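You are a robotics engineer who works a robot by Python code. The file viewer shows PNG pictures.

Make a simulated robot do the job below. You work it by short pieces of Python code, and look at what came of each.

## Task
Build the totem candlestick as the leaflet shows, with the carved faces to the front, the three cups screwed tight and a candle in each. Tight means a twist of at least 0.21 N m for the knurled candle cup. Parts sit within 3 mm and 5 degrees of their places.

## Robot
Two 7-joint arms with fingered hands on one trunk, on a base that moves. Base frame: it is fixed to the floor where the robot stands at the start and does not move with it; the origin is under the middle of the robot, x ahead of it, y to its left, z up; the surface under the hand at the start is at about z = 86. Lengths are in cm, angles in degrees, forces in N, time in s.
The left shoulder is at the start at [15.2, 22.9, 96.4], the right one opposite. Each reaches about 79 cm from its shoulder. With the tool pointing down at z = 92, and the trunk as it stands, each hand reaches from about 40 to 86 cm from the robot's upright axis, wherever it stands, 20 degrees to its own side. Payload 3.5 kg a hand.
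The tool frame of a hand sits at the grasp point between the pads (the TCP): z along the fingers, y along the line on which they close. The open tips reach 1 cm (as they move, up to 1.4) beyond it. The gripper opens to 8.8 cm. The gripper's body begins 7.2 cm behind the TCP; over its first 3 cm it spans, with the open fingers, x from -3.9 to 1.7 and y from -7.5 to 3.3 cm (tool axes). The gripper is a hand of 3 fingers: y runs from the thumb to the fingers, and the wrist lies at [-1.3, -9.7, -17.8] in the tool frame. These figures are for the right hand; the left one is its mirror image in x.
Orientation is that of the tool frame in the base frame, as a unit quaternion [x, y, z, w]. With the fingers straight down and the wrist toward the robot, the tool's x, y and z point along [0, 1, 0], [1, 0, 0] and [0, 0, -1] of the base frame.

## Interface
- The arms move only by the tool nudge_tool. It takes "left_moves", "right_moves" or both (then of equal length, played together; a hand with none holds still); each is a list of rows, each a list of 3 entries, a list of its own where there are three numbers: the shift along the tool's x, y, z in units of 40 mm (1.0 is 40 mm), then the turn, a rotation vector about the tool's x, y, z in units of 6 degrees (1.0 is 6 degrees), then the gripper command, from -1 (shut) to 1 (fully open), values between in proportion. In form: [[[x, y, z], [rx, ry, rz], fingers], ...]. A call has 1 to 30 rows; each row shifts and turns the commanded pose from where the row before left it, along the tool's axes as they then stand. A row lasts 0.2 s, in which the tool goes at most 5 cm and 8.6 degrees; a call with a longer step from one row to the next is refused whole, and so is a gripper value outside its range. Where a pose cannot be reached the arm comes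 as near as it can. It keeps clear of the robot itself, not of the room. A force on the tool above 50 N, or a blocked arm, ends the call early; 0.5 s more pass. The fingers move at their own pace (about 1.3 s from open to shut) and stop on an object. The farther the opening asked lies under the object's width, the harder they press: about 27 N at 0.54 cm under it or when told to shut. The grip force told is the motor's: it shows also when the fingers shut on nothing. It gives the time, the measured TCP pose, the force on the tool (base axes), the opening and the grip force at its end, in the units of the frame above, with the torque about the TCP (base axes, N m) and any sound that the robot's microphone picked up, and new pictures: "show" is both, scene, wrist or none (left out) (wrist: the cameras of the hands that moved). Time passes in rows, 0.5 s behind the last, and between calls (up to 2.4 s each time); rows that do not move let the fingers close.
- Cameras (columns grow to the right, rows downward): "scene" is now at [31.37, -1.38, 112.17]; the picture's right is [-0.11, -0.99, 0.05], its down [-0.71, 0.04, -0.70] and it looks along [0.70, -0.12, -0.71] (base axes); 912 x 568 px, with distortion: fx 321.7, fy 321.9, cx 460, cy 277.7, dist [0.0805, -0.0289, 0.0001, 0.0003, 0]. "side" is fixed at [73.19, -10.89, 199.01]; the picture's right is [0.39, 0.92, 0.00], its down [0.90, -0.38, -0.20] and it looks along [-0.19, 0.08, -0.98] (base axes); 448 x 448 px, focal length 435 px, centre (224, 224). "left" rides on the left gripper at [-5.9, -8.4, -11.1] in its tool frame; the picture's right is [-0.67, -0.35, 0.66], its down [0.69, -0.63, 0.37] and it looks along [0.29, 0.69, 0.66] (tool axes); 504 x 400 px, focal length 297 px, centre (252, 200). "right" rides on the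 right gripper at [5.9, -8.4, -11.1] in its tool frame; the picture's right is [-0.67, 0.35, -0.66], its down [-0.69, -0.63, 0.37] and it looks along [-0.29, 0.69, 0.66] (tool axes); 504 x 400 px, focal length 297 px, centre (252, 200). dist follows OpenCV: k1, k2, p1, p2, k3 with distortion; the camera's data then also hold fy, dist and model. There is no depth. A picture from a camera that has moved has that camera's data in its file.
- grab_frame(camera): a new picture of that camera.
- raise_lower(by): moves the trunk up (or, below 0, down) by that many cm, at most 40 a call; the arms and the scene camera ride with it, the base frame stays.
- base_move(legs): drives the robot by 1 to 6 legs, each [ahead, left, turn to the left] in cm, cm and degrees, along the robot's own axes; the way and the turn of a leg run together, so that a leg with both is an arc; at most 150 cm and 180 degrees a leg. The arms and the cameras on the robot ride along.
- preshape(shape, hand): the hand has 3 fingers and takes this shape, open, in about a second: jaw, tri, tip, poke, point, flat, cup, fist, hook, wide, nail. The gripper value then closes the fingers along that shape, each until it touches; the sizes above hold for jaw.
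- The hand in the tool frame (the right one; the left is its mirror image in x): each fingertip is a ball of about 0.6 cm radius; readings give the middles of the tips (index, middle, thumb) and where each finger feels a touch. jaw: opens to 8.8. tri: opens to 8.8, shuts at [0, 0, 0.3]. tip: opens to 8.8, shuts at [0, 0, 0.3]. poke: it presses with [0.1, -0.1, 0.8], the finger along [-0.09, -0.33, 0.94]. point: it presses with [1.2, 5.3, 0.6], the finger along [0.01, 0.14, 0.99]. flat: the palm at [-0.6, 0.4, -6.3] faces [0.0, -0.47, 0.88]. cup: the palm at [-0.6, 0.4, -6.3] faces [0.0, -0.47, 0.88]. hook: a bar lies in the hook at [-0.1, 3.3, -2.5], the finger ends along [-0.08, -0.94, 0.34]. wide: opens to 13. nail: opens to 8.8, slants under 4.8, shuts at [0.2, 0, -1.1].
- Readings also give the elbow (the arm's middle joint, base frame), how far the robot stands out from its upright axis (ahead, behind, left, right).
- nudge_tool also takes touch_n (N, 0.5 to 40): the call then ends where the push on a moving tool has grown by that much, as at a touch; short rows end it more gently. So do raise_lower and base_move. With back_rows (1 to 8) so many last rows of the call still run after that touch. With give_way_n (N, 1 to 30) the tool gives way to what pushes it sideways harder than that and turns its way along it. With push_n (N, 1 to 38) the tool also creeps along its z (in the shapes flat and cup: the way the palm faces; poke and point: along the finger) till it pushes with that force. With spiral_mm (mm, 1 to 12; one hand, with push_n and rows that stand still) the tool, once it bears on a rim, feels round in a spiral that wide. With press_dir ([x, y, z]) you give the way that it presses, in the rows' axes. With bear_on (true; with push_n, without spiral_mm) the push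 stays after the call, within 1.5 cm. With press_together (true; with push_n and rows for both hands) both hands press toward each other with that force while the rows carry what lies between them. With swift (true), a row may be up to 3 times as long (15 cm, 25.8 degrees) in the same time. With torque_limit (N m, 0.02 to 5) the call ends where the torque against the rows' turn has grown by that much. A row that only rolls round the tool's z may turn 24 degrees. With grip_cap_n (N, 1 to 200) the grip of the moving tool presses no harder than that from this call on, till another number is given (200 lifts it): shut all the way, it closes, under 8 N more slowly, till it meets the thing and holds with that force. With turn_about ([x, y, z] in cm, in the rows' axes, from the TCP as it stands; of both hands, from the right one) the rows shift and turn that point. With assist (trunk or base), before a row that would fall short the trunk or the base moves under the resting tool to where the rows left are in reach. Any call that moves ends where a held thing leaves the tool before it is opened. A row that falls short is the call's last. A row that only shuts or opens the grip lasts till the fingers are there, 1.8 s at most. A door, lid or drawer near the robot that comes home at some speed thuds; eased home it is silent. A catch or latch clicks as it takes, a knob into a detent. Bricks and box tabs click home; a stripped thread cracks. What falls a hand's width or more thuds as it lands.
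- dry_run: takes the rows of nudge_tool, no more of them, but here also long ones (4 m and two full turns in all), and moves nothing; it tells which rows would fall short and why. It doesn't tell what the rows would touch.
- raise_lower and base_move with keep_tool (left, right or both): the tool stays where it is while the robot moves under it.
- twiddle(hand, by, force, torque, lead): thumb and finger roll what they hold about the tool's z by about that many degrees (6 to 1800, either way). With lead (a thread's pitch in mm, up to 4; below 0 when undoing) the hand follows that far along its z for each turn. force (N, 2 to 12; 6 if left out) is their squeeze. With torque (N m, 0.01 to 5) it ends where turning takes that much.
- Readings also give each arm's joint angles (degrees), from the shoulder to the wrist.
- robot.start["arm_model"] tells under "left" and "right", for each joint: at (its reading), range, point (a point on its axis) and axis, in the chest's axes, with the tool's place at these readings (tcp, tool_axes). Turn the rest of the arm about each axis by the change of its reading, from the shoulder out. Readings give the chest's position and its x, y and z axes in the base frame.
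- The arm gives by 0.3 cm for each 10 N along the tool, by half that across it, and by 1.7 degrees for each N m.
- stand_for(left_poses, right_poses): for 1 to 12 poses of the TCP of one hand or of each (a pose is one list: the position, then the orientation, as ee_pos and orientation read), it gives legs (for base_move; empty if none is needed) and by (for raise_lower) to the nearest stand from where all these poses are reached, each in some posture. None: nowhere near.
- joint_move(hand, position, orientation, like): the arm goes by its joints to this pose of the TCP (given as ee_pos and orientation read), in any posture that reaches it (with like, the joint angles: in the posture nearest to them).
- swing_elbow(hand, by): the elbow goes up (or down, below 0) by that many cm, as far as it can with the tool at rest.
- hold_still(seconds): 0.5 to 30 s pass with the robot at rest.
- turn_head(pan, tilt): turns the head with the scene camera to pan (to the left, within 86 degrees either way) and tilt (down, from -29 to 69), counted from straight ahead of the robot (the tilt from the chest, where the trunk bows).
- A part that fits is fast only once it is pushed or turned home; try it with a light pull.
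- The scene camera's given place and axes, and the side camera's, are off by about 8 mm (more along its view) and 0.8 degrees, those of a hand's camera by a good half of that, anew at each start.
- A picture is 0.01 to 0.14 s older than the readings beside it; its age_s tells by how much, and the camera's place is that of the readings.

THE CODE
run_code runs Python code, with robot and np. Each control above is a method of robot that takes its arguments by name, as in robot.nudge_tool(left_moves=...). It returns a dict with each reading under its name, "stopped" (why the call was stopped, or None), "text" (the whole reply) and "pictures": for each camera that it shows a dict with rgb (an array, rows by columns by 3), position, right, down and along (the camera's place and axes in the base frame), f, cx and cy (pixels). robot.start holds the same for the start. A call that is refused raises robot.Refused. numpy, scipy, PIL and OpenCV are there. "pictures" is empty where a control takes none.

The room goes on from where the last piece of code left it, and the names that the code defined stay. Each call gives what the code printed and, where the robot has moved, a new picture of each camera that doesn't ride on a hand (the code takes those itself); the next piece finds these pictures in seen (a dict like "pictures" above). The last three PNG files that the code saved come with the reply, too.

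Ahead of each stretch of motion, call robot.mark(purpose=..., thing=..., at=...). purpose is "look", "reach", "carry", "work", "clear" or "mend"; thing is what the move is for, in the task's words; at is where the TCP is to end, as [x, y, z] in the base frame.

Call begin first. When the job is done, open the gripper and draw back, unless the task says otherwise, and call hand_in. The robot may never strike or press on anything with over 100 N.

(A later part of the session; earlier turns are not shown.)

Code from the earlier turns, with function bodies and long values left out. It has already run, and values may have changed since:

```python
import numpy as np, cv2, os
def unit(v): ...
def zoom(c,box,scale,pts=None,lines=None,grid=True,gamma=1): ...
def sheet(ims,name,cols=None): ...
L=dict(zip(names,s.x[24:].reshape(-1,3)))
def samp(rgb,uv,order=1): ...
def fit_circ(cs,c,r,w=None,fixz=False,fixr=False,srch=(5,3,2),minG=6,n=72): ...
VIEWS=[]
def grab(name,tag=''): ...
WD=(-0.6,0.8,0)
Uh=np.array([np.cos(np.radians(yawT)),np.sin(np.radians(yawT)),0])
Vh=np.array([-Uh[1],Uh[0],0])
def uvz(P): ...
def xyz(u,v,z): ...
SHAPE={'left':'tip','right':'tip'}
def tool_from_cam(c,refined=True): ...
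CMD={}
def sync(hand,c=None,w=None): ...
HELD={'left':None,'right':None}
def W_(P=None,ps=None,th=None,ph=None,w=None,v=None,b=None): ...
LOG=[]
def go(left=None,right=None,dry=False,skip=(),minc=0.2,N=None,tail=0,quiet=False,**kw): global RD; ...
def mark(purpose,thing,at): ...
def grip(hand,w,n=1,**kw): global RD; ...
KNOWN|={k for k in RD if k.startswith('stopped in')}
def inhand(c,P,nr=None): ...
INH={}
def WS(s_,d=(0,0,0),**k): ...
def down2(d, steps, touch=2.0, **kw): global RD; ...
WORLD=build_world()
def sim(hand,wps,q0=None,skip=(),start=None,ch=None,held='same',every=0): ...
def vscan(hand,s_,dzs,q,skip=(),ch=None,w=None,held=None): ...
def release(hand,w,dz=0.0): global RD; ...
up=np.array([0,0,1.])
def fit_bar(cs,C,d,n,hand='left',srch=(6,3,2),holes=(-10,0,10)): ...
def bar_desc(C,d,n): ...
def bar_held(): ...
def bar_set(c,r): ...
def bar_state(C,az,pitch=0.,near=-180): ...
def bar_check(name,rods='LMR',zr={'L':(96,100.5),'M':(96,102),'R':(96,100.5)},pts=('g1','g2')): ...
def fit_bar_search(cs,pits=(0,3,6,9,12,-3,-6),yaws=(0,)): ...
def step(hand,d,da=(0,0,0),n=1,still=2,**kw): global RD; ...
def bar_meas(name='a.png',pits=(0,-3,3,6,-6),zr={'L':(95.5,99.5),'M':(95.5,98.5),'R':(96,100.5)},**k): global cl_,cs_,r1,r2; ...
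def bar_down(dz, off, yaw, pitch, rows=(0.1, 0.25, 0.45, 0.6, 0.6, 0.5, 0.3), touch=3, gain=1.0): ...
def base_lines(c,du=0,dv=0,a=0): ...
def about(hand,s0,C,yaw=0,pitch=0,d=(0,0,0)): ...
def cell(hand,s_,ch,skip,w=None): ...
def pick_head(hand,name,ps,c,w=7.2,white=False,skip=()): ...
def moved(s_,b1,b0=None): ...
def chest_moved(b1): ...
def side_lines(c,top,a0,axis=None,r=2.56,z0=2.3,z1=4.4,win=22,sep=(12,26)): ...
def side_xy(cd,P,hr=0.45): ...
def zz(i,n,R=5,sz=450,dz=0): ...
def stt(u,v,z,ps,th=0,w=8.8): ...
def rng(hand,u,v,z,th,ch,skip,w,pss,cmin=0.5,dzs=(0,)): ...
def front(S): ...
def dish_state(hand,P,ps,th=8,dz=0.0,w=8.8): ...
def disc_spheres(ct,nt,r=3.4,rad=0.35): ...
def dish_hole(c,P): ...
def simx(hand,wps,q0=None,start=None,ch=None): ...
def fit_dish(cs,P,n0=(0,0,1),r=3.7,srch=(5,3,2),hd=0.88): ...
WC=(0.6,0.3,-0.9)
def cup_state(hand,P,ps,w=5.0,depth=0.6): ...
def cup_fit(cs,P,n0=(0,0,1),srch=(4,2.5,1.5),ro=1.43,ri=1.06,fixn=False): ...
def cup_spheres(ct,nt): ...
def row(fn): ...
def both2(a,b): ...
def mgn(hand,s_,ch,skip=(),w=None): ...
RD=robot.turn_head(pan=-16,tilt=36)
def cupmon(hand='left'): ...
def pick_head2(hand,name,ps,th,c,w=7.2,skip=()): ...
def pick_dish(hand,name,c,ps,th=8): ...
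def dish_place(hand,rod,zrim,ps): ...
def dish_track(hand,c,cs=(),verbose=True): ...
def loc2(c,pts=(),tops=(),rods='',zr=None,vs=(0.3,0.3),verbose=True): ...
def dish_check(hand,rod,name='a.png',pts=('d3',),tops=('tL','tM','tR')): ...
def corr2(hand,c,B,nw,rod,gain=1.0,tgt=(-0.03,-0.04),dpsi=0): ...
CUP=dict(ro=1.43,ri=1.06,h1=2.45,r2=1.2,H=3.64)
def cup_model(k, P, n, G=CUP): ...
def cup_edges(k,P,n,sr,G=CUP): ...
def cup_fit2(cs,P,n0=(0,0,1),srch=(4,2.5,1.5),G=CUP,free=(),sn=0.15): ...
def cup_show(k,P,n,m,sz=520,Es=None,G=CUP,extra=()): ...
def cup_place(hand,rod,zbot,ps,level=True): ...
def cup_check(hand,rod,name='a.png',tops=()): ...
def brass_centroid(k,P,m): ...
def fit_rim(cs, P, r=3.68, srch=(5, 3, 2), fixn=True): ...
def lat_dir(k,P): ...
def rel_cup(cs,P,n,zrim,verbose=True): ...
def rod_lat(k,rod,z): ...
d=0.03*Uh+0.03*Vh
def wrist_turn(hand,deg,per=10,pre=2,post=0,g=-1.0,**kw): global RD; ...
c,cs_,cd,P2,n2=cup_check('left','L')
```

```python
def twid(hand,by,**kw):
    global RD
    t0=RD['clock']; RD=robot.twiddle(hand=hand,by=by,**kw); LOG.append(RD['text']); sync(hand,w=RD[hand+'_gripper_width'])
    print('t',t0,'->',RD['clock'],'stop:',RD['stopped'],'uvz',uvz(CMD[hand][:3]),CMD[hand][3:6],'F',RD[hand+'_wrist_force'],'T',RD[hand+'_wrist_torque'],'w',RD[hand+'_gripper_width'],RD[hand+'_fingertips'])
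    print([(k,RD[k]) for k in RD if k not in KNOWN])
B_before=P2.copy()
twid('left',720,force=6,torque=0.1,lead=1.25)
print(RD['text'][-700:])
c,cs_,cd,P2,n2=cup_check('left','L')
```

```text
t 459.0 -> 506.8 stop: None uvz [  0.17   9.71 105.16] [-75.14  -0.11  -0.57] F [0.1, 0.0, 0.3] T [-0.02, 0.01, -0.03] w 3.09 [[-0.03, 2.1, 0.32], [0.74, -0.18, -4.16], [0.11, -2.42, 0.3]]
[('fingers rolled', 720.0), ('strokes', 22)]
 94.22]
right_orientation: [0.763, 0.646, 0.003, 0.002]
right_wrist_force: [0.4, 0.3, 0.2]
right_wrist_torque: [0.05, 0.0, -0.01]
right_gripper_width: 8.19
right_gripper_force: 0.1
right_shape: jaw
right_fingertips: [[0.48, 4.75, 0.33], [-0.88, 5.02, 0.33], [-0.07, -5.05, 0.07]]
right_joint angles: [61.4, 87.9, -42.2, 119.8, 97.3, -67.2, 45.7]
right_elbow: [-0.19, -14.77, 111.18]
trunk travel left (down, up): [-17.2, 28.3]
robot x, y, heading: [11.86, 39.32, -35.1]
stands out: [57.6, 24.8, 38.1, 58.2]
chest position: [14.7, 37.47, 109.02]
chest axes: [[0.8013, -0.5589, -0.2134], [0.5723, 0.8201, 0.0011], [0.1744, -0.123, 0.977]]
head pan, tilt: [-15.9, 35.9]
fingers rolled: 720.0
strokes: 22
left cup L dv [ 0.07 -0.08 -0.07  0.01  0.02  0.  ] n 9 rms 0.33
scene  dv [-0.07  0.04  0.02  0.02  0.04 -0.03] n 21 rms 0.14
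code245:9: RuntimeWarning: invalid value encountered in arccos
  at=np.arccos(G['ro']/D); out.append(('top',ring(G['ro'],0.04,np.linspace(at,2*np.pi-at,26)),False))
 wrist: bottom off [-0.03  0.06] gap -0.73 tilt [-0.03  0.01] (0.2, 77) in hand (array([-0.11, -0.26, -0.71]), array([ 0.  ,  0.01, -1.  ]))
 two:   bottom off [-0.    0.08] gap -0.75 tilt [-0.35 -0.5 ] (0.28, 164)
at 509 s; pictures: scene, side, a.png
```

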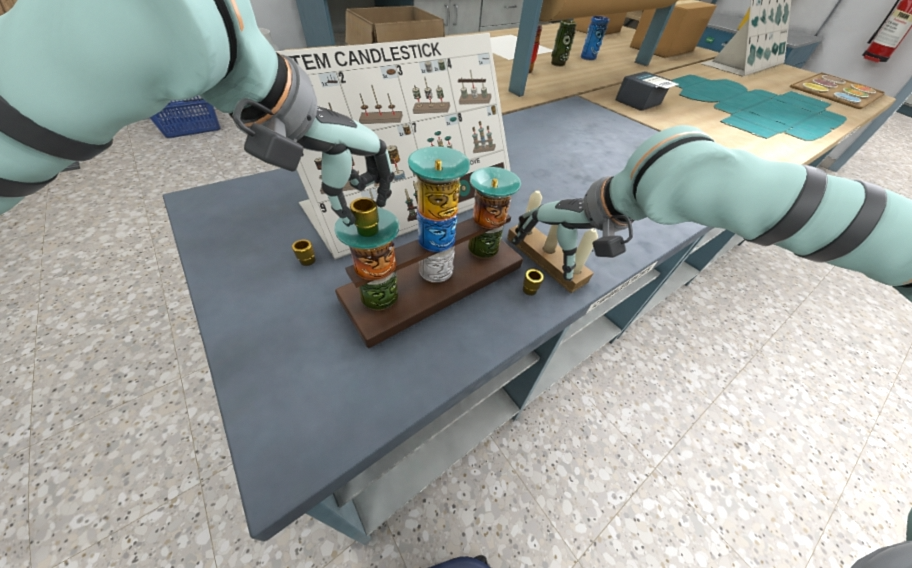

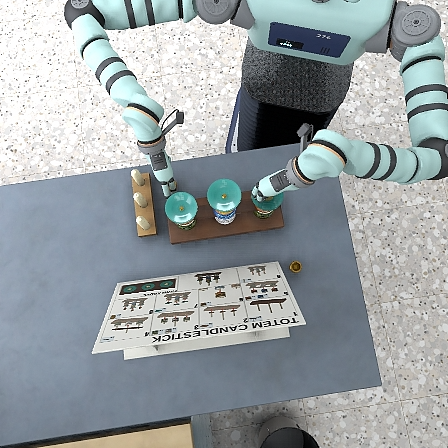

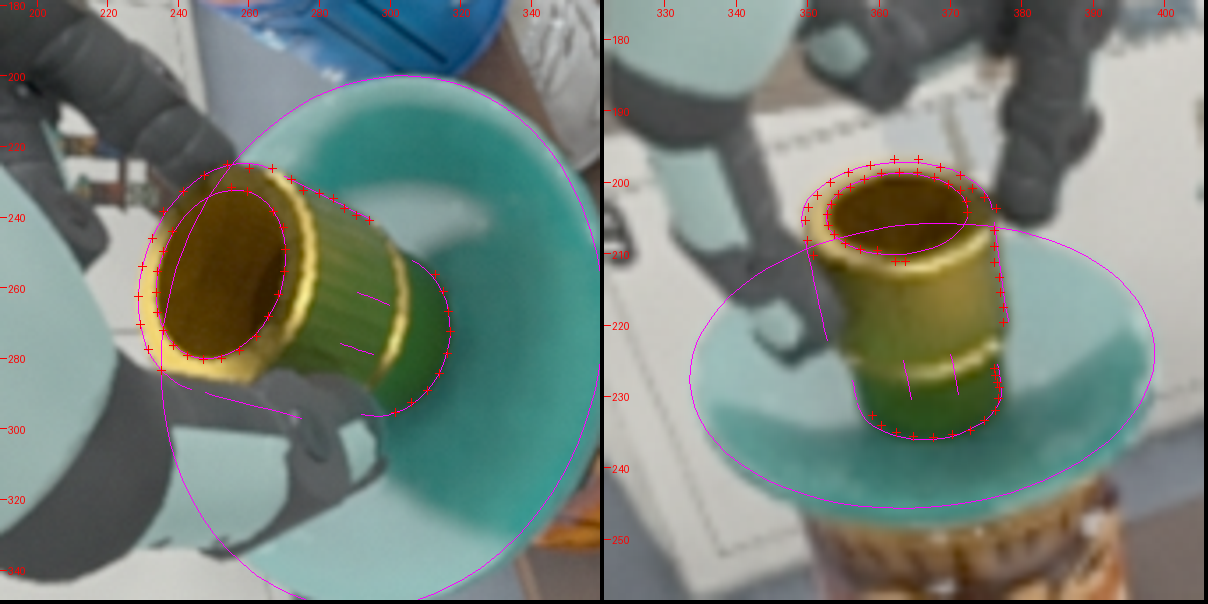

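```python
twid('left',1080,force=8,torque=0.28,lead=1.25)
print(RD['text'][-300:])
c,cs_,cd,P2,n2=cup_check('left','L')
```

```text
t 506.8 -> 575.9 stop: None uvz [ -1.33  10.28 104.84] [-129.58   -0.21   -0.67] F [-0.4, -0.3, 0.3] T [-0.01, 0.0, -0.02] w 3.42 [[0.01, 2.19, 0.27], [0.8, -0.32, -4.02], [0.04, -2.25, 0.23]]
[('left_mean force', [-1.22, 1.65, -0.25]), ('right_mean force', [-0.18, 0.09, -0.29]), ('fingers rolled', 571.0), ('strokes', 15)]
own, up): [-17.2, 28.3]
robot x, y, heading: [11.86, 39.32, -35.1]
stands out: [61.0, 24.8, 35.6, 58.2]
chest position: [14.61, 37.49, 109.25]
chest axes: [[0.8016, -0.5591, -0.2118], [0.5722, 0.8201, 0.0011], [0.1731, -0.1221, 0.9773]]
head pan, tilt: [-15.9, 35.9]
fingers rolled: 571.0
strokes: 15
left cup L dv [ 0.11  0.05 -0.06  0.14 -0.08  0.04] n 8 rms 0.26
scene  dv [-0.1   0.01 -0.01 -0.01  0.04  0.01] n 22 rms 0.45
 wrist: bottom off [-1.23  0.7 ] gap -0.99 tilt [ 0.65 -1.83] (0.38, 9) in hand (array([-0.07, -0.25, -0.7 ]), array([ 0.03,  0.03, -1.  ]))
 two:   bottom off [-1.03  1.01] gap -1.17 tilt [-2.18 -9.24] (0.3, 24)
at 576 s; pictures: scene, side, a.png
```

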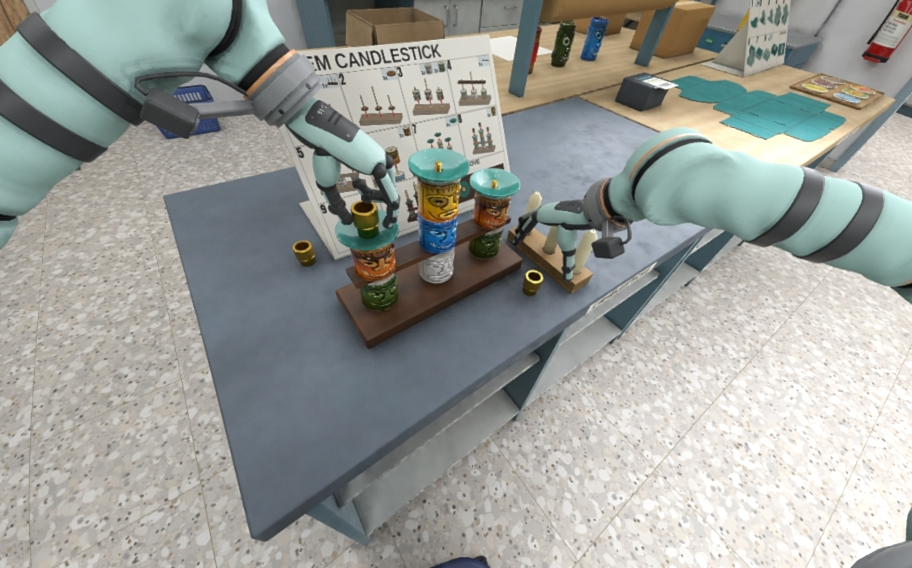

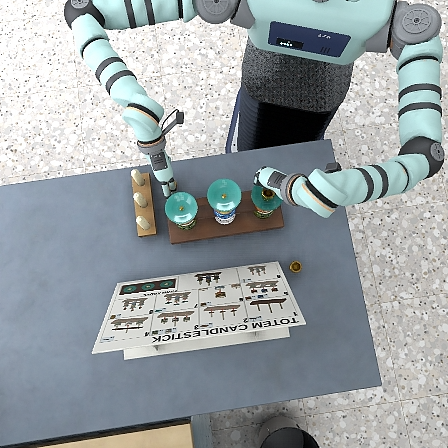

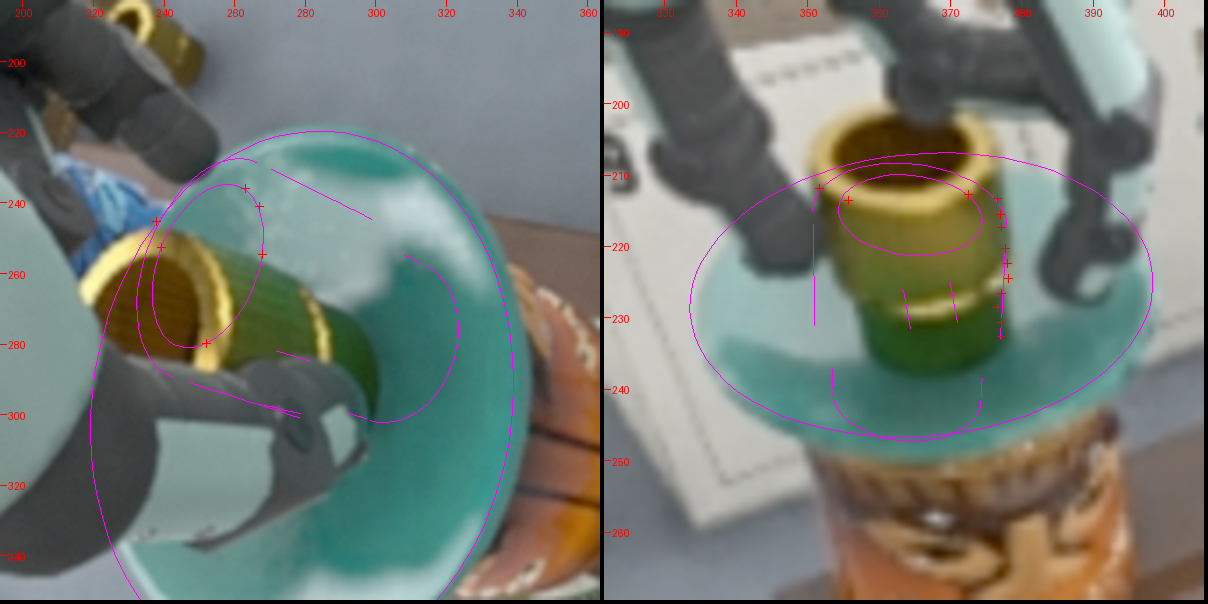

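```python
print(RD['text']); print(RD.keys())
o=cup_fit2([c,cs_],xyz(0,10.03,105.55),up,srch=(5,3,2,1.5)); B=o[0]-CUP['H']*o[1]; print(uvz(o[0]),uvz(B),np.degrees([o[1]@Uh,o[1]@Vh]),o[2:4],inhand(c,o[0]))
print('side lines',side_lines(c,L['tL'],-90,None,2.56,win=14))
sheet([zoom(c,(0,0,504,400),1.5),cup_show(cs_,o[0],o[1],42,600)],'a.png')
```

```text
clock: 575.9
left_ee_pos: [52.31, 8.72, 104.84]
left_orientation: [0.892, -0.452, -0.001, 0.006]
left_wrist_force: [-0.4, -0.3, 0.3]
left_mean force: [-1.22, 1.65, -0.25]
left_wrist_torque: [-0.01, 0.0, -0.02]
left_gripper_width: 3.42
left_gripper_force: 0.1
left_shape: tip
left_fingertips: [[0.01, 2.19, 0.27], [0.8, -0.32, -4.02], [0.04, -2.25, 0.23]]
left_joint angles: [96.9, 34.1, -46.9, 75.7, 143.9, -106.2, -10.0]
left_elbow: [60.18, 40.22, 111.47]
right_ee_pos: [38.45, -11.5, 94.22]
right_orientation: [0.763, 0.646, 0.003, 0.002]
right_wrist_force: [0.1, -0.2, -0.7]
right_mean force: [-0.18, 0.09, -0.29]
right_wrist_torque: [0.0, 0.03, -0.03]
right_gripper_width: 8.2
right_gripper_force: 0.0
right_shape: jaw
right_fingertips: [[0.48, 4.75, 0.33], [-0.88, 5.02, 0.33], [-0.07, -5.05, 0.07]]
right_joint angles: [61.2, 87.7, -42.3, 119.7, 97.0, -67.1, 45.7]
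right_elbow: [-0.33, -14.62, 110.87]
trunk travel left (down, up): [-17.2, 28.3]
robot x, y, heading: [11.86, 39.32, -35.1]
stands out: [61.0, 24.8, 35.6, 58.2]
chest position: [14.61, 37.49, 109.25]
chest axes: [[0.8016, -0.5591, -0.2118], [0.5722, 0.8201, 0.0011], [0.1731, -0.1221, 0.9773]]
head pan, tilt: [-15.9, 35.9]
fingers rolled: 571.0
strokes: 15
dict_keys(['stopped', 'text', 'clock', 'left_ee_pos', 'left_orientation', 'left_wrist_force', 'left_mean force', 'left_wrist_torque', 'left_gripper_width', 'left_gripper_force', 'left_shape', 'left_fingertips', 'left_joint angles', 'left_elbow', 'right_ee_pos', 'right_orientation', 'right_wrist_force', 'right_mean force', 'right_wrist_torque', 'right_gripper_width', 'right_gripper_force', 'right_shape', 'right_fingertips', 'right_joint angles', 'right_elbow', 'trunk travel left (down, up)', 'robot x, y, heading', 'stands out', 'chest position', 'chest axes', 'head pan, tilt', 'fingers rolled', 'strokes', 'pictures'])
[  0.46   9.8  105.22] [  0.47   9.81 101.6 ] [-0.27 -0.2 ] (0.17, 103) (array([ 1.71, -0.71, -0.39]), None)
side lines mid -91.0 sep 19 depth -0.70 view -86
at 576 s; pictures: a.png
```

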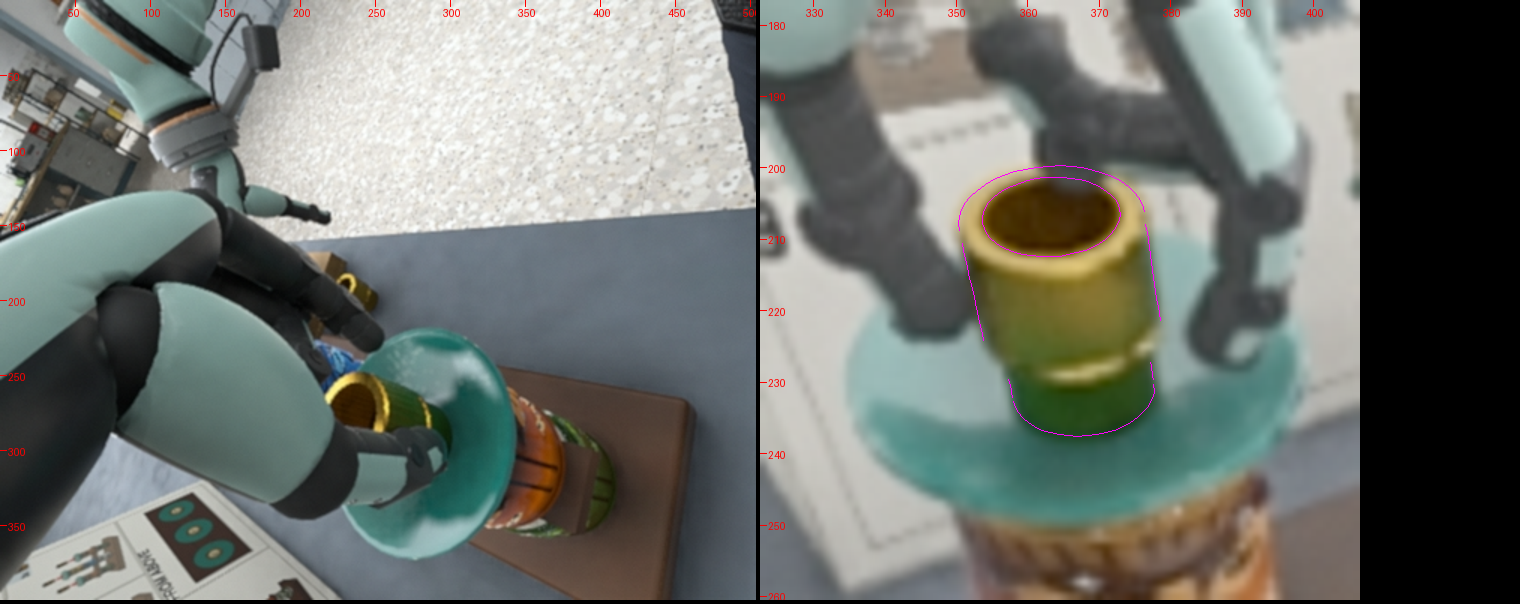

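```python
sides=[v for v in VIEWS if v.name=='side']
for k in (sides[-6],sides[-2],sides[-1]):
    print([np.round(uvz(fit_circ([k],np.r_[L['rod'+r][:2],z],3.7,w=WD,fixz=True)[0])[:2],2).tolist() for r,z in (('L',102.85),('M',108.35),('R',102.85))])
scs=[v for v in VIEWS if v.name=='scene' and hasattr(v,'dv')]
for k in scs[-4:]:
    print([np.round(uvz(fit_rim([k,sides[-1]],np.r_[L['rod'+r][:2],z])[0]),2).tolist() for r,z in (('L',102.85),('M',108.35))])
    o_=cup_fit2([k],xyz(0,10,105.7),up,srch=(6,3,2),sn=0.001); X=o_[0]; dd=X-k.p; t=((L['rodL']-k.p)[:2]@dd[:2])/(dd[:2]@dd[:2]); print('   cup top on the axis',uvz(k.p+t*dd),o_[2:4])
o_=cup_fit2([c],xyz(0,10,105.55),up,srch=(6,3,2),sn=0.001); X=o_[0]; dd=X-c.p; t=((L['rodL']-c.p)[:2]@dd[:2])/(dd[:2]@dd[:2]); print('wrist',uvz(X),uvz(c.p+t*dd),o_[2:4])
print('wrist dish',uvz(fit_rim([c],np.r_[L['rodL'][:2],102.85])[0]), uvz(fit_rim([c,cs_],np.r_[L['rodL'][:2],102.85])[0]))
kr=grab('right')
u=sides[-1].proj(xyz(0,0,95))
sheet([zoom(k,(u[0]-70,u[1]-45,u[0]+75,u[1]+40),5.5) for k in (sides[-2],sides[-1])],'a.png')
```

```text
[[-0.13, 9.97], [-0.12, -0.09], [-0.11, -10.05]]
[[-0.05, 9.96], [-0.11, -0.1], [-0.11, -10.06]]
[[-0.11, 9.93], [-0.12, -0.09], [-0.07, -10.05]]
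[[0.01, 9.93, 102.72], [-0.16, 0.01, 108.39]]
   cup top on the axis [ -0.03   9.94 106.06] (0.26, 54)
[[-0.14, 10.0, 102.85], [-0.15, 0.05, 108.39]]
   cup top on the axis [ -0.    10.02 106.09] (0.25, 86)
[[0.04, 9.94, 102.71], [-0.15, 0.04, 108.4]]
   cup top on the axis [ -0.    10.02 105.75] (0.26, 94)
[[-0.17, 9.97, 102.77], [-0.16, 0.01, 108.36]]
   cup top on the axis [ -0.02   9.96 105.58] (0.23, 95)
wrist [ -0.03  10.07 105.71] [ -0.03   9.99 105.64] (0.36, 42)
wrist dish [ -0.11  10.1  103.06] [ -0.09   9.96 102.71]
at 576 s; pictures: a.png
```

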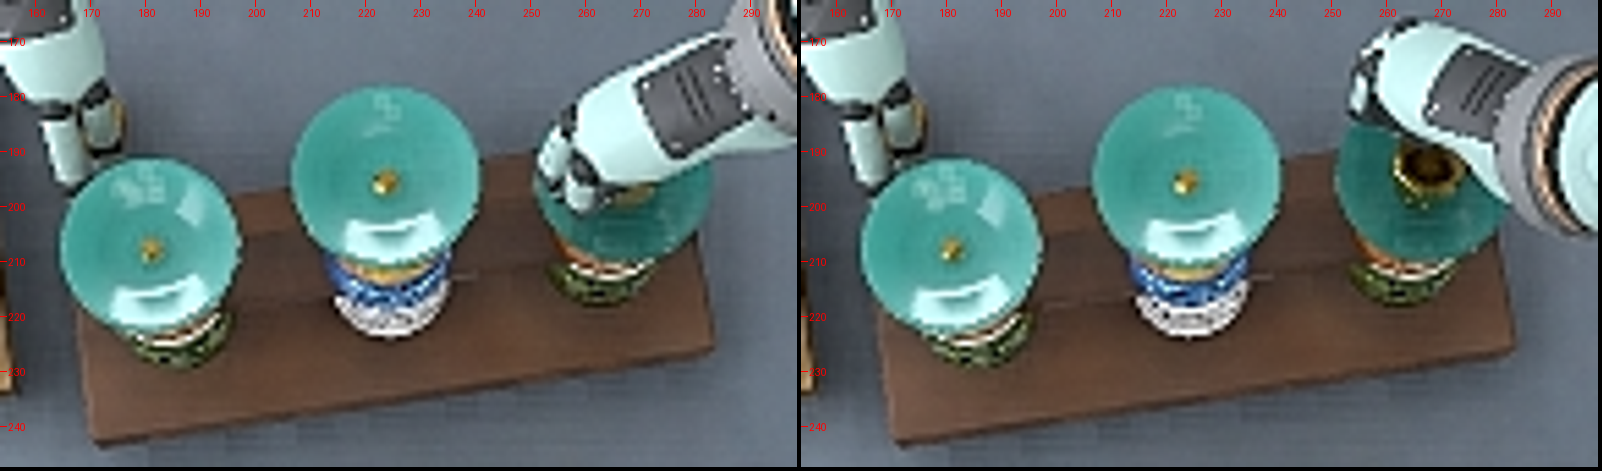

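```python
HELD['left']=None
WORLD['cL']=('cyl',L['rodL'][:2].copy(),1.45,102,105.62)
p,R=tool_from_cam(c); print(uvz(p))
tgt=xyz(-0.03,9.99,105.0); s0=CMD['left'].copy(); D=tgt-p
wl=[W_(s0[:3]+D*0.9,ps=-120,w=5.0,v=0.8,b=0.3),W_(s0[:3]+D,ps=-45,th=0,ph=0,w=5.0)]
mark('mend','candle cup',tgt)
go(left=wl,skip=('table','cL','rodL'),tail=1)
c=grab('left'); cs_=grab('scene'); loc2(c); loc2(cs_)
def cup_in_tool(hand,c,rod,ztop):
    o=cup_fit2([c],np.r_[L['rod'+rod][:2],ztop],up,srch=(6,3,2,1.5),sn=0.002); print('cup',uvz(o[0]),o[2:4],'in tool',inhand(c,o[0])[0]); return o
o=cup_in_tool('left',c,'L',105.6); print(RD['left_fingertips'])
sheet([cup_show(c,o[0],o[1],85,600,Es=o[5][0]),cup_show(cs_,o[0],o[1],42,600)],'a.png')
```

```text
[ -1.31  10.33 104.84]
left rows 14 clear [(0.8, 'dL', 0, 0)] ik 0.02 q [112.  45. -70. 101. 102. -91.  87.]
left t 578.8 uvz [ -0.04   9.85 105.08] ang [-45.34  -0.14   0.08] w 4.68 gf 0.0 dev [-0.01 -0.08  0.08 -0.34 -0.14  0.08] F [-0.8, -0.9, 0.2] T [0.0, -0.03, 0.0] q [111.7, 44.9, -69.3, 102.0, 102.5, -91.5, 87.6]
   left joints allow a turn about the tool's z of : [110.0, -90.0]
left  dv [ 0.04  0.03  0.09  0.05 -0.03 -0.08] n 14 rms 0.17
scene  dv [-0.04  0.09  0.    0.01  0.03 -0.06] n 23 rms 0.23
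cup [ -0.1   10.03 105.63] (0.24, 84) in tool [ 0.03 -0.04 -0.66]
[[-0.01, 3.07, 0.25], [0.8, -0.32, -4.02], [0.04, -3.03, 0.25]]
at 579 s; pictures: scene, side, a.png
```

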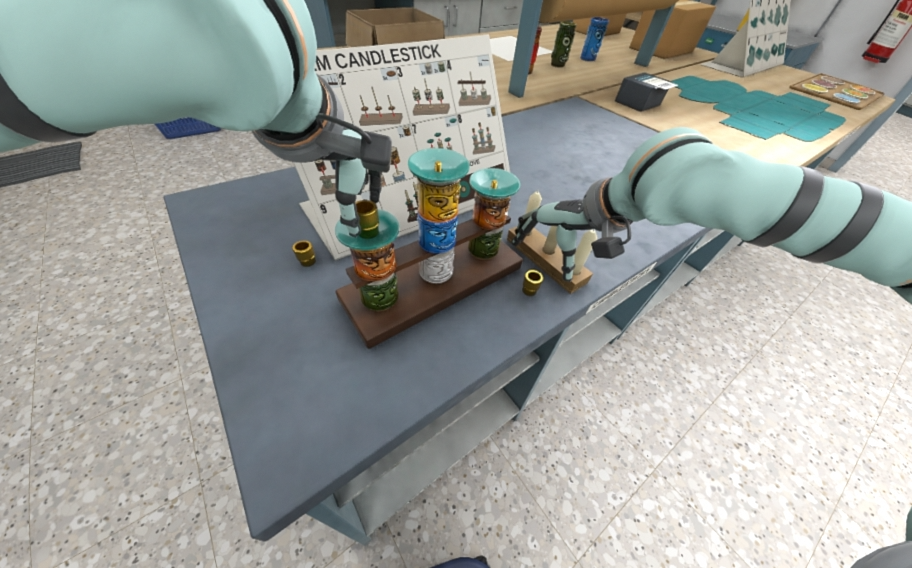

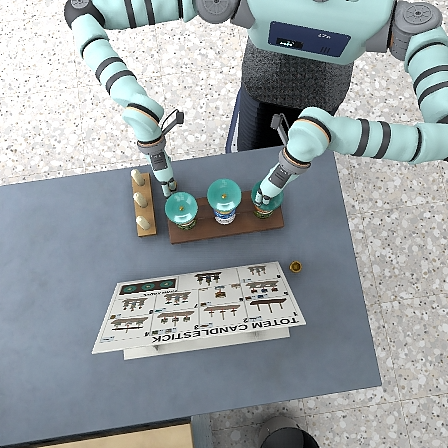

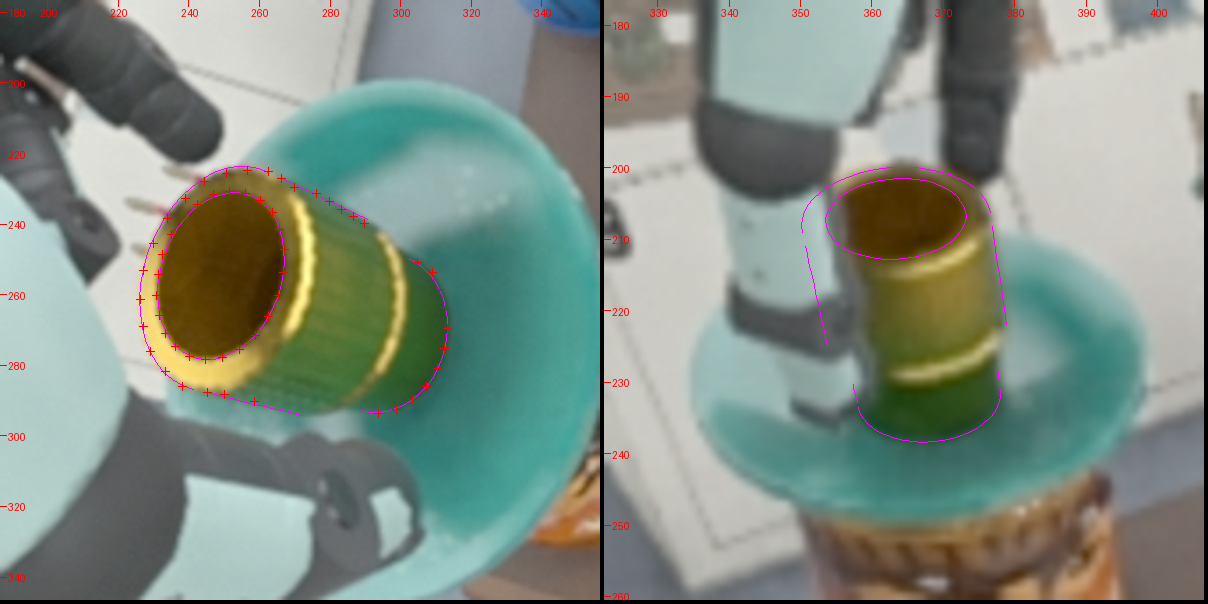

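```python
mark('work','candle cup',CMD['left'][:3])
grip('left',0,n=2,grip_cap_n=200); print(RD['left_wrist_torque'])
INH['left']=(np.array([0.02,-0.04,-0.66]),np.array([0,0,-1.]))
wrist_turn('left',36,per=3,pre=0,torque_limit=0.27)
print(RD['left_fingertips'],RD['left_gripper_force'])
c=grab('left'); cs_=grab('scene'); u=cs_.proj(xyz(0,10,104))
sheet([zoom(c,(170,170,350,350),3.4,gamma=0.7),zoom(cs_,(u[0]-42,u[1]-42,u[0]+42,u[1]+42),7.2)],'a.png')
```

```text
left t 580.5 stop: None pos [53.49, 7.98, 105.05] w 2.17 gf 26.7 F [-0.4, -0.3, -0.2] tips [[-0.03, 1.54, 0.36], [0.72, -0.28, -4.29], [0.04, -1.8, 0.17]]
   left_mean force : [0.17, -0.17, 0.17]
   left_touch : [[-0.04, 1.43, 0.23], None, [-0.01, -1.36, 0.18]]
   right_mean force : [0.11, -0.07, 0.02]
[-0.01, 0.01, -0.02]
t 585.0 stop: stopped in row 11 (left hand): the torque grew by the amount asked; the commanded pose is now the measured one uvz [ -0.06   9.86 105.08] [-72.85  -0.12   0.11] F [-0.8, 1.0, 0.4] T [0.0, -0.02, 0.27] w 1.96
[('left_touch', [[-0.16, 1.38, 0.29], None, [0.16, -1.41, 0.21]]), ("left joints allow a turn about the tool's z of", [80.0, -120.0]), ('stopped in row 11 (left hand)', 'the torque grew by the amount asked; the commanded pose is now the measured one')]
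[[-0.16, 1.59, 0.33], [0.69, -0.21, -4.91], [0.04, -1.8, 0.17]] 26.8
at 585 s; pictures: scene, side, a.png
```

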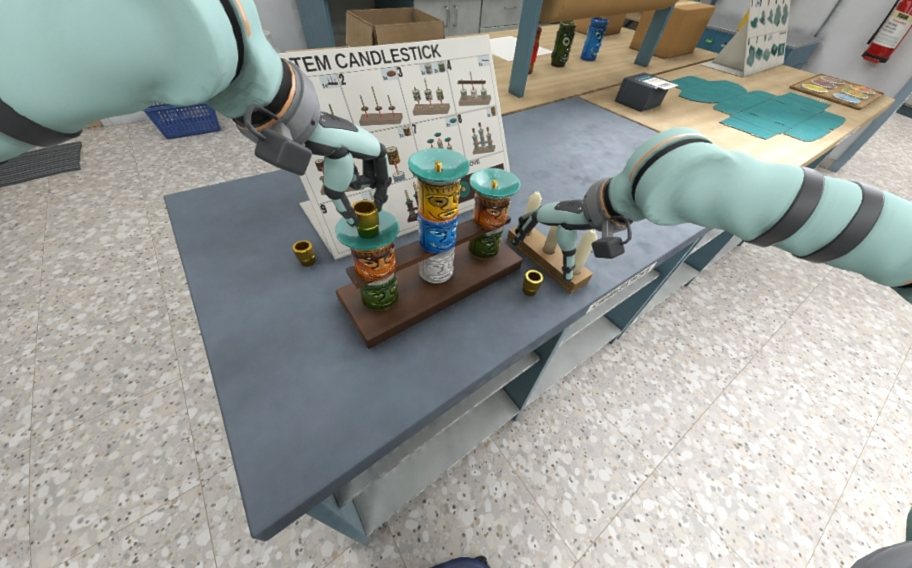

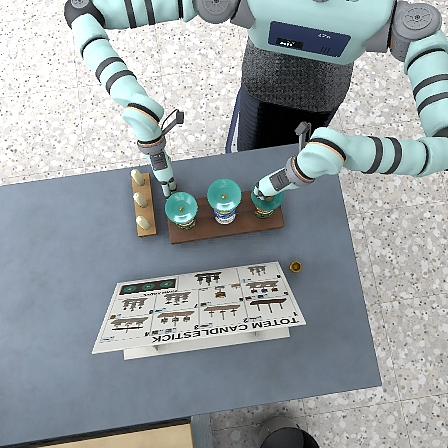

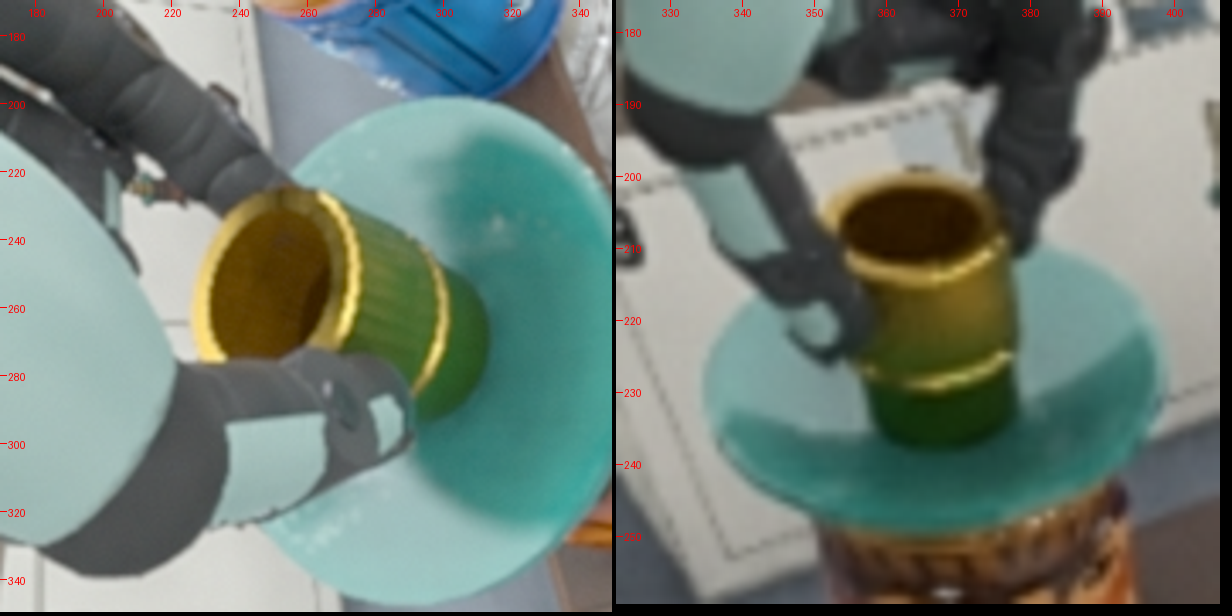

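```python
cd=grab('side')
for n in ('c1','c2'):
    C,r,e,E=fit_circ([cd],np.r_[L[n][:2],89.76],1.42,w=WC,fixz=True,srch=(3,2,1.5)); print(n,uvz(L[n]),uvz(C),r,e)
s0=CMD['left'].copy(); s0[6]=5.2
for ps in (-15,0,15):
    sc2=cup_state('left',np.r_[L['c2'][:2],89.76],ps,w=5.2)
    wl=[WS(s0,(0,0,3.8),v=2,b=2),W_(xyz(13,19,107),ps=ps-10,th=0,ph=0,b=6),WS(sc2,(0,0,7),b=2),WS(sc2,(0,0,3.6),v=2)]
    q,_=sim('left',wl,start=s0,held=None,skip=('table',)); print(vscan('left',sc2,[2,0],q,skip=('table','c2'))[0])
    sq=np.r_[xyz(0,0,112),-20,0,0,2.5]
    q2,_=sim('left',[WS(sc2,(0,0,6),b=3,w=2.5),W_(xyz(10,17,112),b=6),WS(sq,(0,0,2),b=2),WS(sq)],q0=q,start=sc2,held=None,skip=('table','c2'))
for ps in (-20,-40,-60,-80,-100,-120):
    t_,q2=vscan('left',np.r_[xyz(0,0,110.6),ps,0,0,2.5],[0.5,0],q2,skip=('table','rodM')); print(ps,t_)
q=np.array(RD['right_joint angles'])
sc1=cup_state('right',L['c1'],5,w=5.0)
q,_=sim('right',[WS(sc1),WS(sc1,(0,0,6),b=3),W_(xyz(-9,-12,108.5),ps=25,b=4),W_(xyz(0,-10,108.5),ps=35,b=2),W_(xyz(0,-10,106.5))],held=None,skip=('table','c1'))
for ps in (35,10,-15,-40,-65):
    t_,q=vscan('right',np.r_[xyz(0,-10,105),ps,0,0,2.5],[0.5,0],q,skip=('table','rodR','dR','hR2')); print(ps,t_)
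```

```text
c1 [ -9.97 -12.77  89.76] [ -9.83 -12.6   89.76] 1.4824445644860214 0.10999177841484466
c2 [16.18 15.76 89.8 ] [16.21 15.78 89.76] 1.5072309377778657 0.12293743881181034
  left 12 [(1.1, 'cL', 0, 0), (1.1, 'dL', 0, 0), (1.5, 'leaf', 17, 12), (1.7, 'dM', 16, 0)] ik 0.0 margin 47 j4 [ 99.  44. -78.  82.  85. -85.  96.] elbow [ -1.  47. 112.]
e0.0 mg62(j4) q[96, 42, -79, 81, 80, -82, 97] elb[-1, 47, 110] [(0.8, 'dL', 35), (1.3, 'leaf', 19), (1.8, 'hL2', 35)]
  left 13 [(0.8, 'dL', 35, 1), (1.3, 'leaf', 19, 0), (1.8, 'hL2', 35, 0), (2.5, 'dM', 0, 13)] ik 0.0 margin 40 j1 [ 129.   20.  -75.   63.  113. -107.  106.] elbow [ -9.  33. 124.]
  left 14 [(1.1, 'cL', 0, 0), (1.1, 'dL', 0, 0), (1.7, 'dM', 16, 0), (2.1, 'c2', 0, 14)] ik 0.0 margin 47 j4 [104.  40. -85.  78.  90. -92. 114.] elbow [ -1.  44. 114.]
e0.0 mg57(j7) q[101, 39, -86, 78, 86, -89, 115] elb[-1, 44, 112] [(1.8, 'dL', 35), (1.9, 'leaf', 19), (2.8, 'hL2', 35)]
  left 13 [(1.8, 'dL', 35, 0), (1.9, 'leaf', 19, 0), (2.5, 'dM', 0, 13), (2.8, 'hL2', 35, 0)] ik 0.0 margin 41 j1 [ 128.   20.  -75.   63.  112. -107.  106.] elbow [ -9.  33. 124.]
  left 16 [(1.1, 'cL', 0, 0), (1.1, 'dL', 0, 0), (1.7, 'dM', 16, 0), (2.1, 'c2', 0, 16)] ik 0.0 margin 43 j7 [108.  35. -91.  72.  98. -99. 129.] elbow [ -2.  41. 115.]
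e0.0 mg41(j7) q[105, 34, -92, 71, 95, -96, 130] elb[-2, 41, 113] [(0.9, 'dL', 37), (1.8, 'cL', 37), (2.5, 'leaf', 19)]
  left 13 [(0.9, 'dL', 37, 0), (1.8, 'cL', 37, 0), (2.5, 'dM', 0, 13), (2.5, 'leaf', 19, 0)] ik 0.0 margin 38 j7 [ 128.   20.  -74.   63.  112. -108.  106.] elbow [ -9.  33. 124.]
-20 e0.0 mg42(j2) q[127, 20, -75, 65, 111, -107, 107] elb[-9, 33, 123] [(1.1, 'dM', 0), (2.5, 'hM3', 0), (8.0, 'hM2', 0)]
-40 e0.0 mg46(j2) q[120, 24, -67, 70, 105, -98, 85] elb[-6, 35, 121] [(1.1, 'dM', 0), (2.5, 'hM3', 0), (8.0, 'hM2', 0)]
-60 e0.0 mg48(j2) q[115, 25, -59, 70, 106, -92, 60] elb[-5, 36, 119] [(1.1, 'dM', 0), (2.5, 'hM3', 0), (7.6, 'cL', 2)]
-80 e0.0 mg46(j2) q[111, 24, -52, 65, 113, -92, 34] elb[-5, 36, 117] [(1.1, 'dM', 0), (2.5, 'hM3', 0), (7.4, 'cL', 3)]
-100 e0.0 mg40(j5) q[110, 19, -46, 53, 123, -98, 10] elb[-5, 34, 116] [(1.1, 'dM', 0), (2.5, 'hM3', 0), (7.4, 'cL', 3)]
-120 e0.0 mg28(j4) q[115, 11, -41, 32, 135, -112, -13] elb[-8, 30, 118] [(1.1, 'dM', 0), (2.5, 'hM3', 0), (7.6, 'cL', 2)]
  right 10 [(0.4, 'dR', 20, 5), (1.6, 'hR2', 13, 4), (1.9, 'hR', 10, 3), (2.3, 'base', 20, 2)] ik 0.0 margin 25 j4 [ 87.  64. -43.  82. 129. -96.  12.] elbow [-33. -21. 112.]
35 e0.0 mg36(j5) q[85, 64, -42, 83, 127, -94, 11] elb[-33, -21, 111] [(3.4, 'dM', 16), (4.5, 'hM3', 15), (6.1, 'hM2', 10)]
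10 e0.0 mg50(j4) q[88, 68, -49, 94, 112, -87, 41] elb[-35, -22, 113] [(4.5, 'dM', 16), (5.7, 'hM3', 14), (6.7, 'hM2', 10)]
-15 e0.0 mg44(j4) q[95, 69, -58, 99, 102, -94, 76] elb[-34, -22, 115] [(4.7, 'dM', 7), (6.0, 'hM3', 4), (7.0, 'hM2', 0)]
-40 e0.0 mg45(j4) q[103, 65, -68, 99, 104, -109, 110] elb[-32, -20, 118] [(3.5, 'dM', 7), (4.8, 'hM3', 5), (6.3, 'hM2', 0)]
-65 e0.0 mg30(j7) q[113, 59, -80, 93, 115, -124, 141] elb[-30, -17, 120] [(2.7, 'dM', 7), (3.9, 'hM3', 5), (5.8, 'hM2', 1)]
at 585 s; pictures: none, as the robot has not moved
```

```python
L['c2']=xyz(16.2,15.77,89.76)
mark('clear','candle cup',CMD['left'][:3]+[0,0,4])
release('left',5.2); print(RD['left_wrist_torque'])
mark('reach','candle cup',cup_state('right',L['c1'],5)[:3])
RD=robot.preshape(shape='tip',hand='right'); SHAPE['right']='tip'; CMD['right'][6]=8.8
cr=grab('right','c1 hover'); o=cup_fit2([cr],L['c1'],up,srch=(6,3,2,1.5),sn=0.002); C1=cr.onz(cr.proj(o[0]),89.76); p,R=tool_from_cam(cr); print('c1',uvz(o[0]),uvz(C1),o[2:4],'tool',uvz(p))
d=C1-p; s1=CMD['right'].copy()
wr=[W_(s1[:3]+[d[0],d[1],-2.4],w=5.6,v=1.5,b=1),W_(s1[:3]+[d[0],d[1],-(p[2]-89.16)],w=4.6,v=1.2)]
s0=CMD['left'].copy(); sc2=cup_state('left',L['c2'],2,w=5.0)
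wl=[WS(s0,(0,0,3.8),v=2,b=2),W_(xyz(14,20,107.5),ps=-8,th=0,ph=0,b=6),WS(sc2,(0,0,7),b=2),WS(sc2,(0,0,3.0),w=4.8,v=2)]
mark('reach','candle cup',sc2[:3])
go(left=wl,right=wr,skip=('table','c1'),minc=0.5,tail=1)
cr=grab('right','c1 pre'); o1=cup_fit2([cr],C1,up,srch=(6,3,2,1.5),sn=0.002); print('c1 in tool',inhand(cr,o1[0])[0],o1[2:4],RD['right_fingertips'])
cl2=grab('left','c2 hover'); o2=cup_fit2([cl2],L['c2'],up,srch=(6,3,2,1.5),sn=0.002); C2=cl2.onz(cl2.proj(o2[0]),89.76); print('c2',uvz(o2[0]),uvz(C2),o2[2:4],'tool',uvz(tool_from_cam(cl2)[0]))
sheet([cup_show(cr,o1[0],o1[1],100,600,Es=o1[5][0]),cup_show(cl2,o2[0],o2[1],100,600,Es=o2[5][0])],'a.png')
```

```text
left released t 586.5 None w 5.31 F [0.3, 0.9, -0.1] []
[-0.01, 0.03, 0.0]
c1 [ -9.96 -12.59  90.04] [ -9.79 -12.68  89.76] (0.19, 85) tool [ -9.79 -12.58  94.24]
left rows 16 clear [(1.1, 'cL', 0, 0), (1.5, 'c2', 0, 15), (2.4, 'leaf', 18, 14), (6.1, 'dL', 0, 6)] ik 0.01 q [104.  39. -86.  77.  90. -93. 116.]
right rows 16 clear [(0.8, 'base', 11, 15), (2.1, 'hR', 13, 0), (2.8, 'hR2', 16, 5)] ik 0.01 q [ 56.  84. -45. 118.  88. -62.  44.]
left t 590.8 uvz [16.2  15.65 92.18] ang [ 1.42  0.16 -0.02] w 4.72 gf 0.1 dev [-0.03 -0.11  0.02 -0.58  0.16 -0.02] F [-0.4, -0.6, -0.4] T [0.03, 0.04, -0.01] q [103.8, 39.9, -84.8, 79.0, 89.7, -93.7, 116.7]
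right t 590.8 uvz [ -9.83 -12.75  89.07] ang [ 4.68  0.11 -0.4 ] w 4.58 gf 0.1 dev [ 0.15  0.07 -0.01 -0.32  0.11 -0.4 ] F [0.4, -0.1, 0.2] T [-0.01, -0.02, -0.01] q [55.2, 84.8, -44.1, 119.2, 87.7, -61.6, 45.4]
   left joints allow a turn about the tool's z of : [120.0, -60.0]
   right joints allow a turn about the tool's z of : [80.0, -110.0]
c1 in tool [ 0.21 -0.29 -0.92] (0.19, 99) [[0.03, 2.89, 0.35], [-0.66, -0.31, -3.91], [-0.01, -2.9, 0.31]]
c2 [16.09 15.75 89.84] [16.14 15.79 89.76] (0.18, 104) tool [16.04 15.54 92.13]
at 591 s; pictures: scene, side, a.png
```

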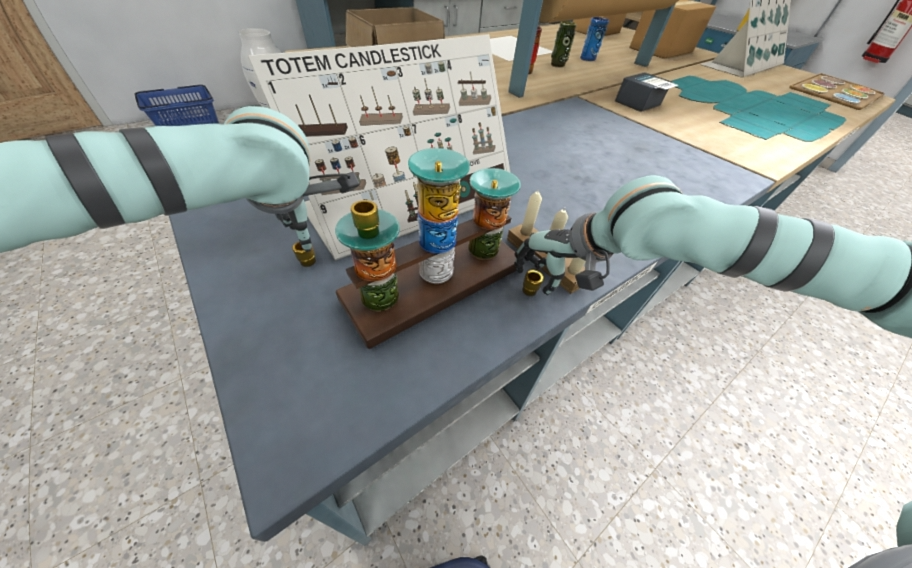

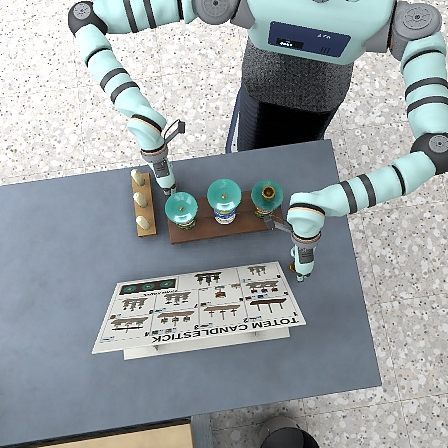

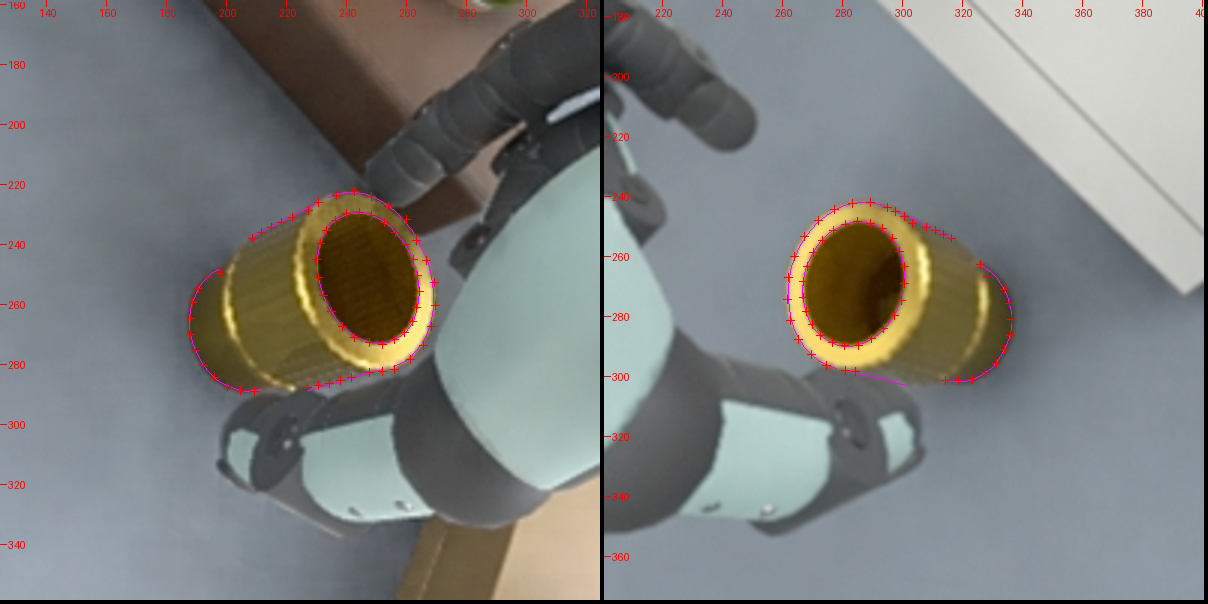

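```python
pl,Rl=tool_from_cam(cl2); pr,Rr=tool_from_cam(cr)
dl=(C2+o2[0])/2-pl; dl[2]=89.16-pl[2]
Cr=(cr.onz(cr.proj(o1[0]),89.76)*2+o1[0])/3; dr=Cr-pr; dr[2]=0.03
print(dl@Uh,dl@Vh,dl[2],dr@Uh,dr@Vh)
down2({'left':tuple(dl),'right':tuple(dr)},[0.5,0.9,0.8,0.5,0.3],touch=None)
cl2=grab('left','c2 pre'); o2=cup_fit2([cl2],C2,up,srch=(6,3,2,1.5),sn=0.002); il=inhand(cl2,cl2.onz(cl2.proj(o2[0]),89.76))[0]; print('c2',il,inhand(cl2,o2[0])[0])
cr=grab('right','c1 pre'); o1=cup_fit2([cr],Cr,up,srch=(6,3,2,1.5),sn=0.002); ir=inhand(cr,cr.onz(cr.proj(o1[0]),89.76))[0]; print('c1',ir,inhand(cr,o1[0])[0])
assert abs(il[0])<0.2 and abs(ir[0])<0.2 and abs(il[1])<0.3 and abs(ir[1])<0.3
row=[[0,0,0],[0,0,0],-1.0]
RD=robot.nudge_tool(left_moves=[row]*2,right_moves=[row]*2,grip_cap_n=10); LOG.append(RD['text']); CMD['left'][6]=0; CMD['right'][6]=0
for h_ in ('left','right'):
    k=grab(h_,'cup gripped'); p,R=tool_from_cam(k); o=cup_fit2([k],p+R@np.array([0,-0.1,-0.65]),up); X=k.onz(k.proj(o[0]),89.76); INH[h_]=inhand(k,X,o[1]); HELD[h_]=cup_spheres(*INH[h_])
    print(h_,RD[h_+'_gripper_width'],RD[h_+'_gripper_force'],RD.get(h_+'_touch'),inhand(k,o[0],o[1]),INH[h_][0],o[2:4])
WORLD.pop('c1'); WORLD.pop('c2')
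```

```text
0.07288129501537434 0.23403465356864542 -2.974096202824569 -0.19980749730085967 0.12057244331357692
t 592.1 stop: None
left z 89.11 dev [ 0.09 -0.05 -0.08 -0.74  0.09  0.07] F [0.0, 0.7, -0.2] T [-0.01, 0.01, -0.01] w 4.71 gf 0.0
right z 89.05 dev [ 0.16 -0.04 -0.06 -0.32  0.11 -0.4 ] F [-0.2, -0.5, -0.2] T [-0.01, -0.02, 0.04] w 4.58 gf 0.1
c2 [-0.11 -0.11 -0.71] [-0.11 -0.12 -0.71]
c1 [-0.02 -0.   -0.68] [ 0.08 -0.15 -0.86]
left 2.2 9.7 [[-0.02, 1.29, 0.27], None, [0.02, -1.65, 0.15]] (array([-0.11, -0.19, -0.72]), array([-0., -0., -1.])) [-0.1  -0.18 -0.7 ] (0.18, 76)
right 2.43 10.4 [[0.08, 1.36, 0.3], None, [0.01, -1.53, 0.2]] (array([ 0.02, -0.23, -0.86]), array([ 0.01,  0.  , -1.  ])) [-0.06 -0.12 -0.72] (0.23, 71)
at 594 s; pictures: scene, side
```

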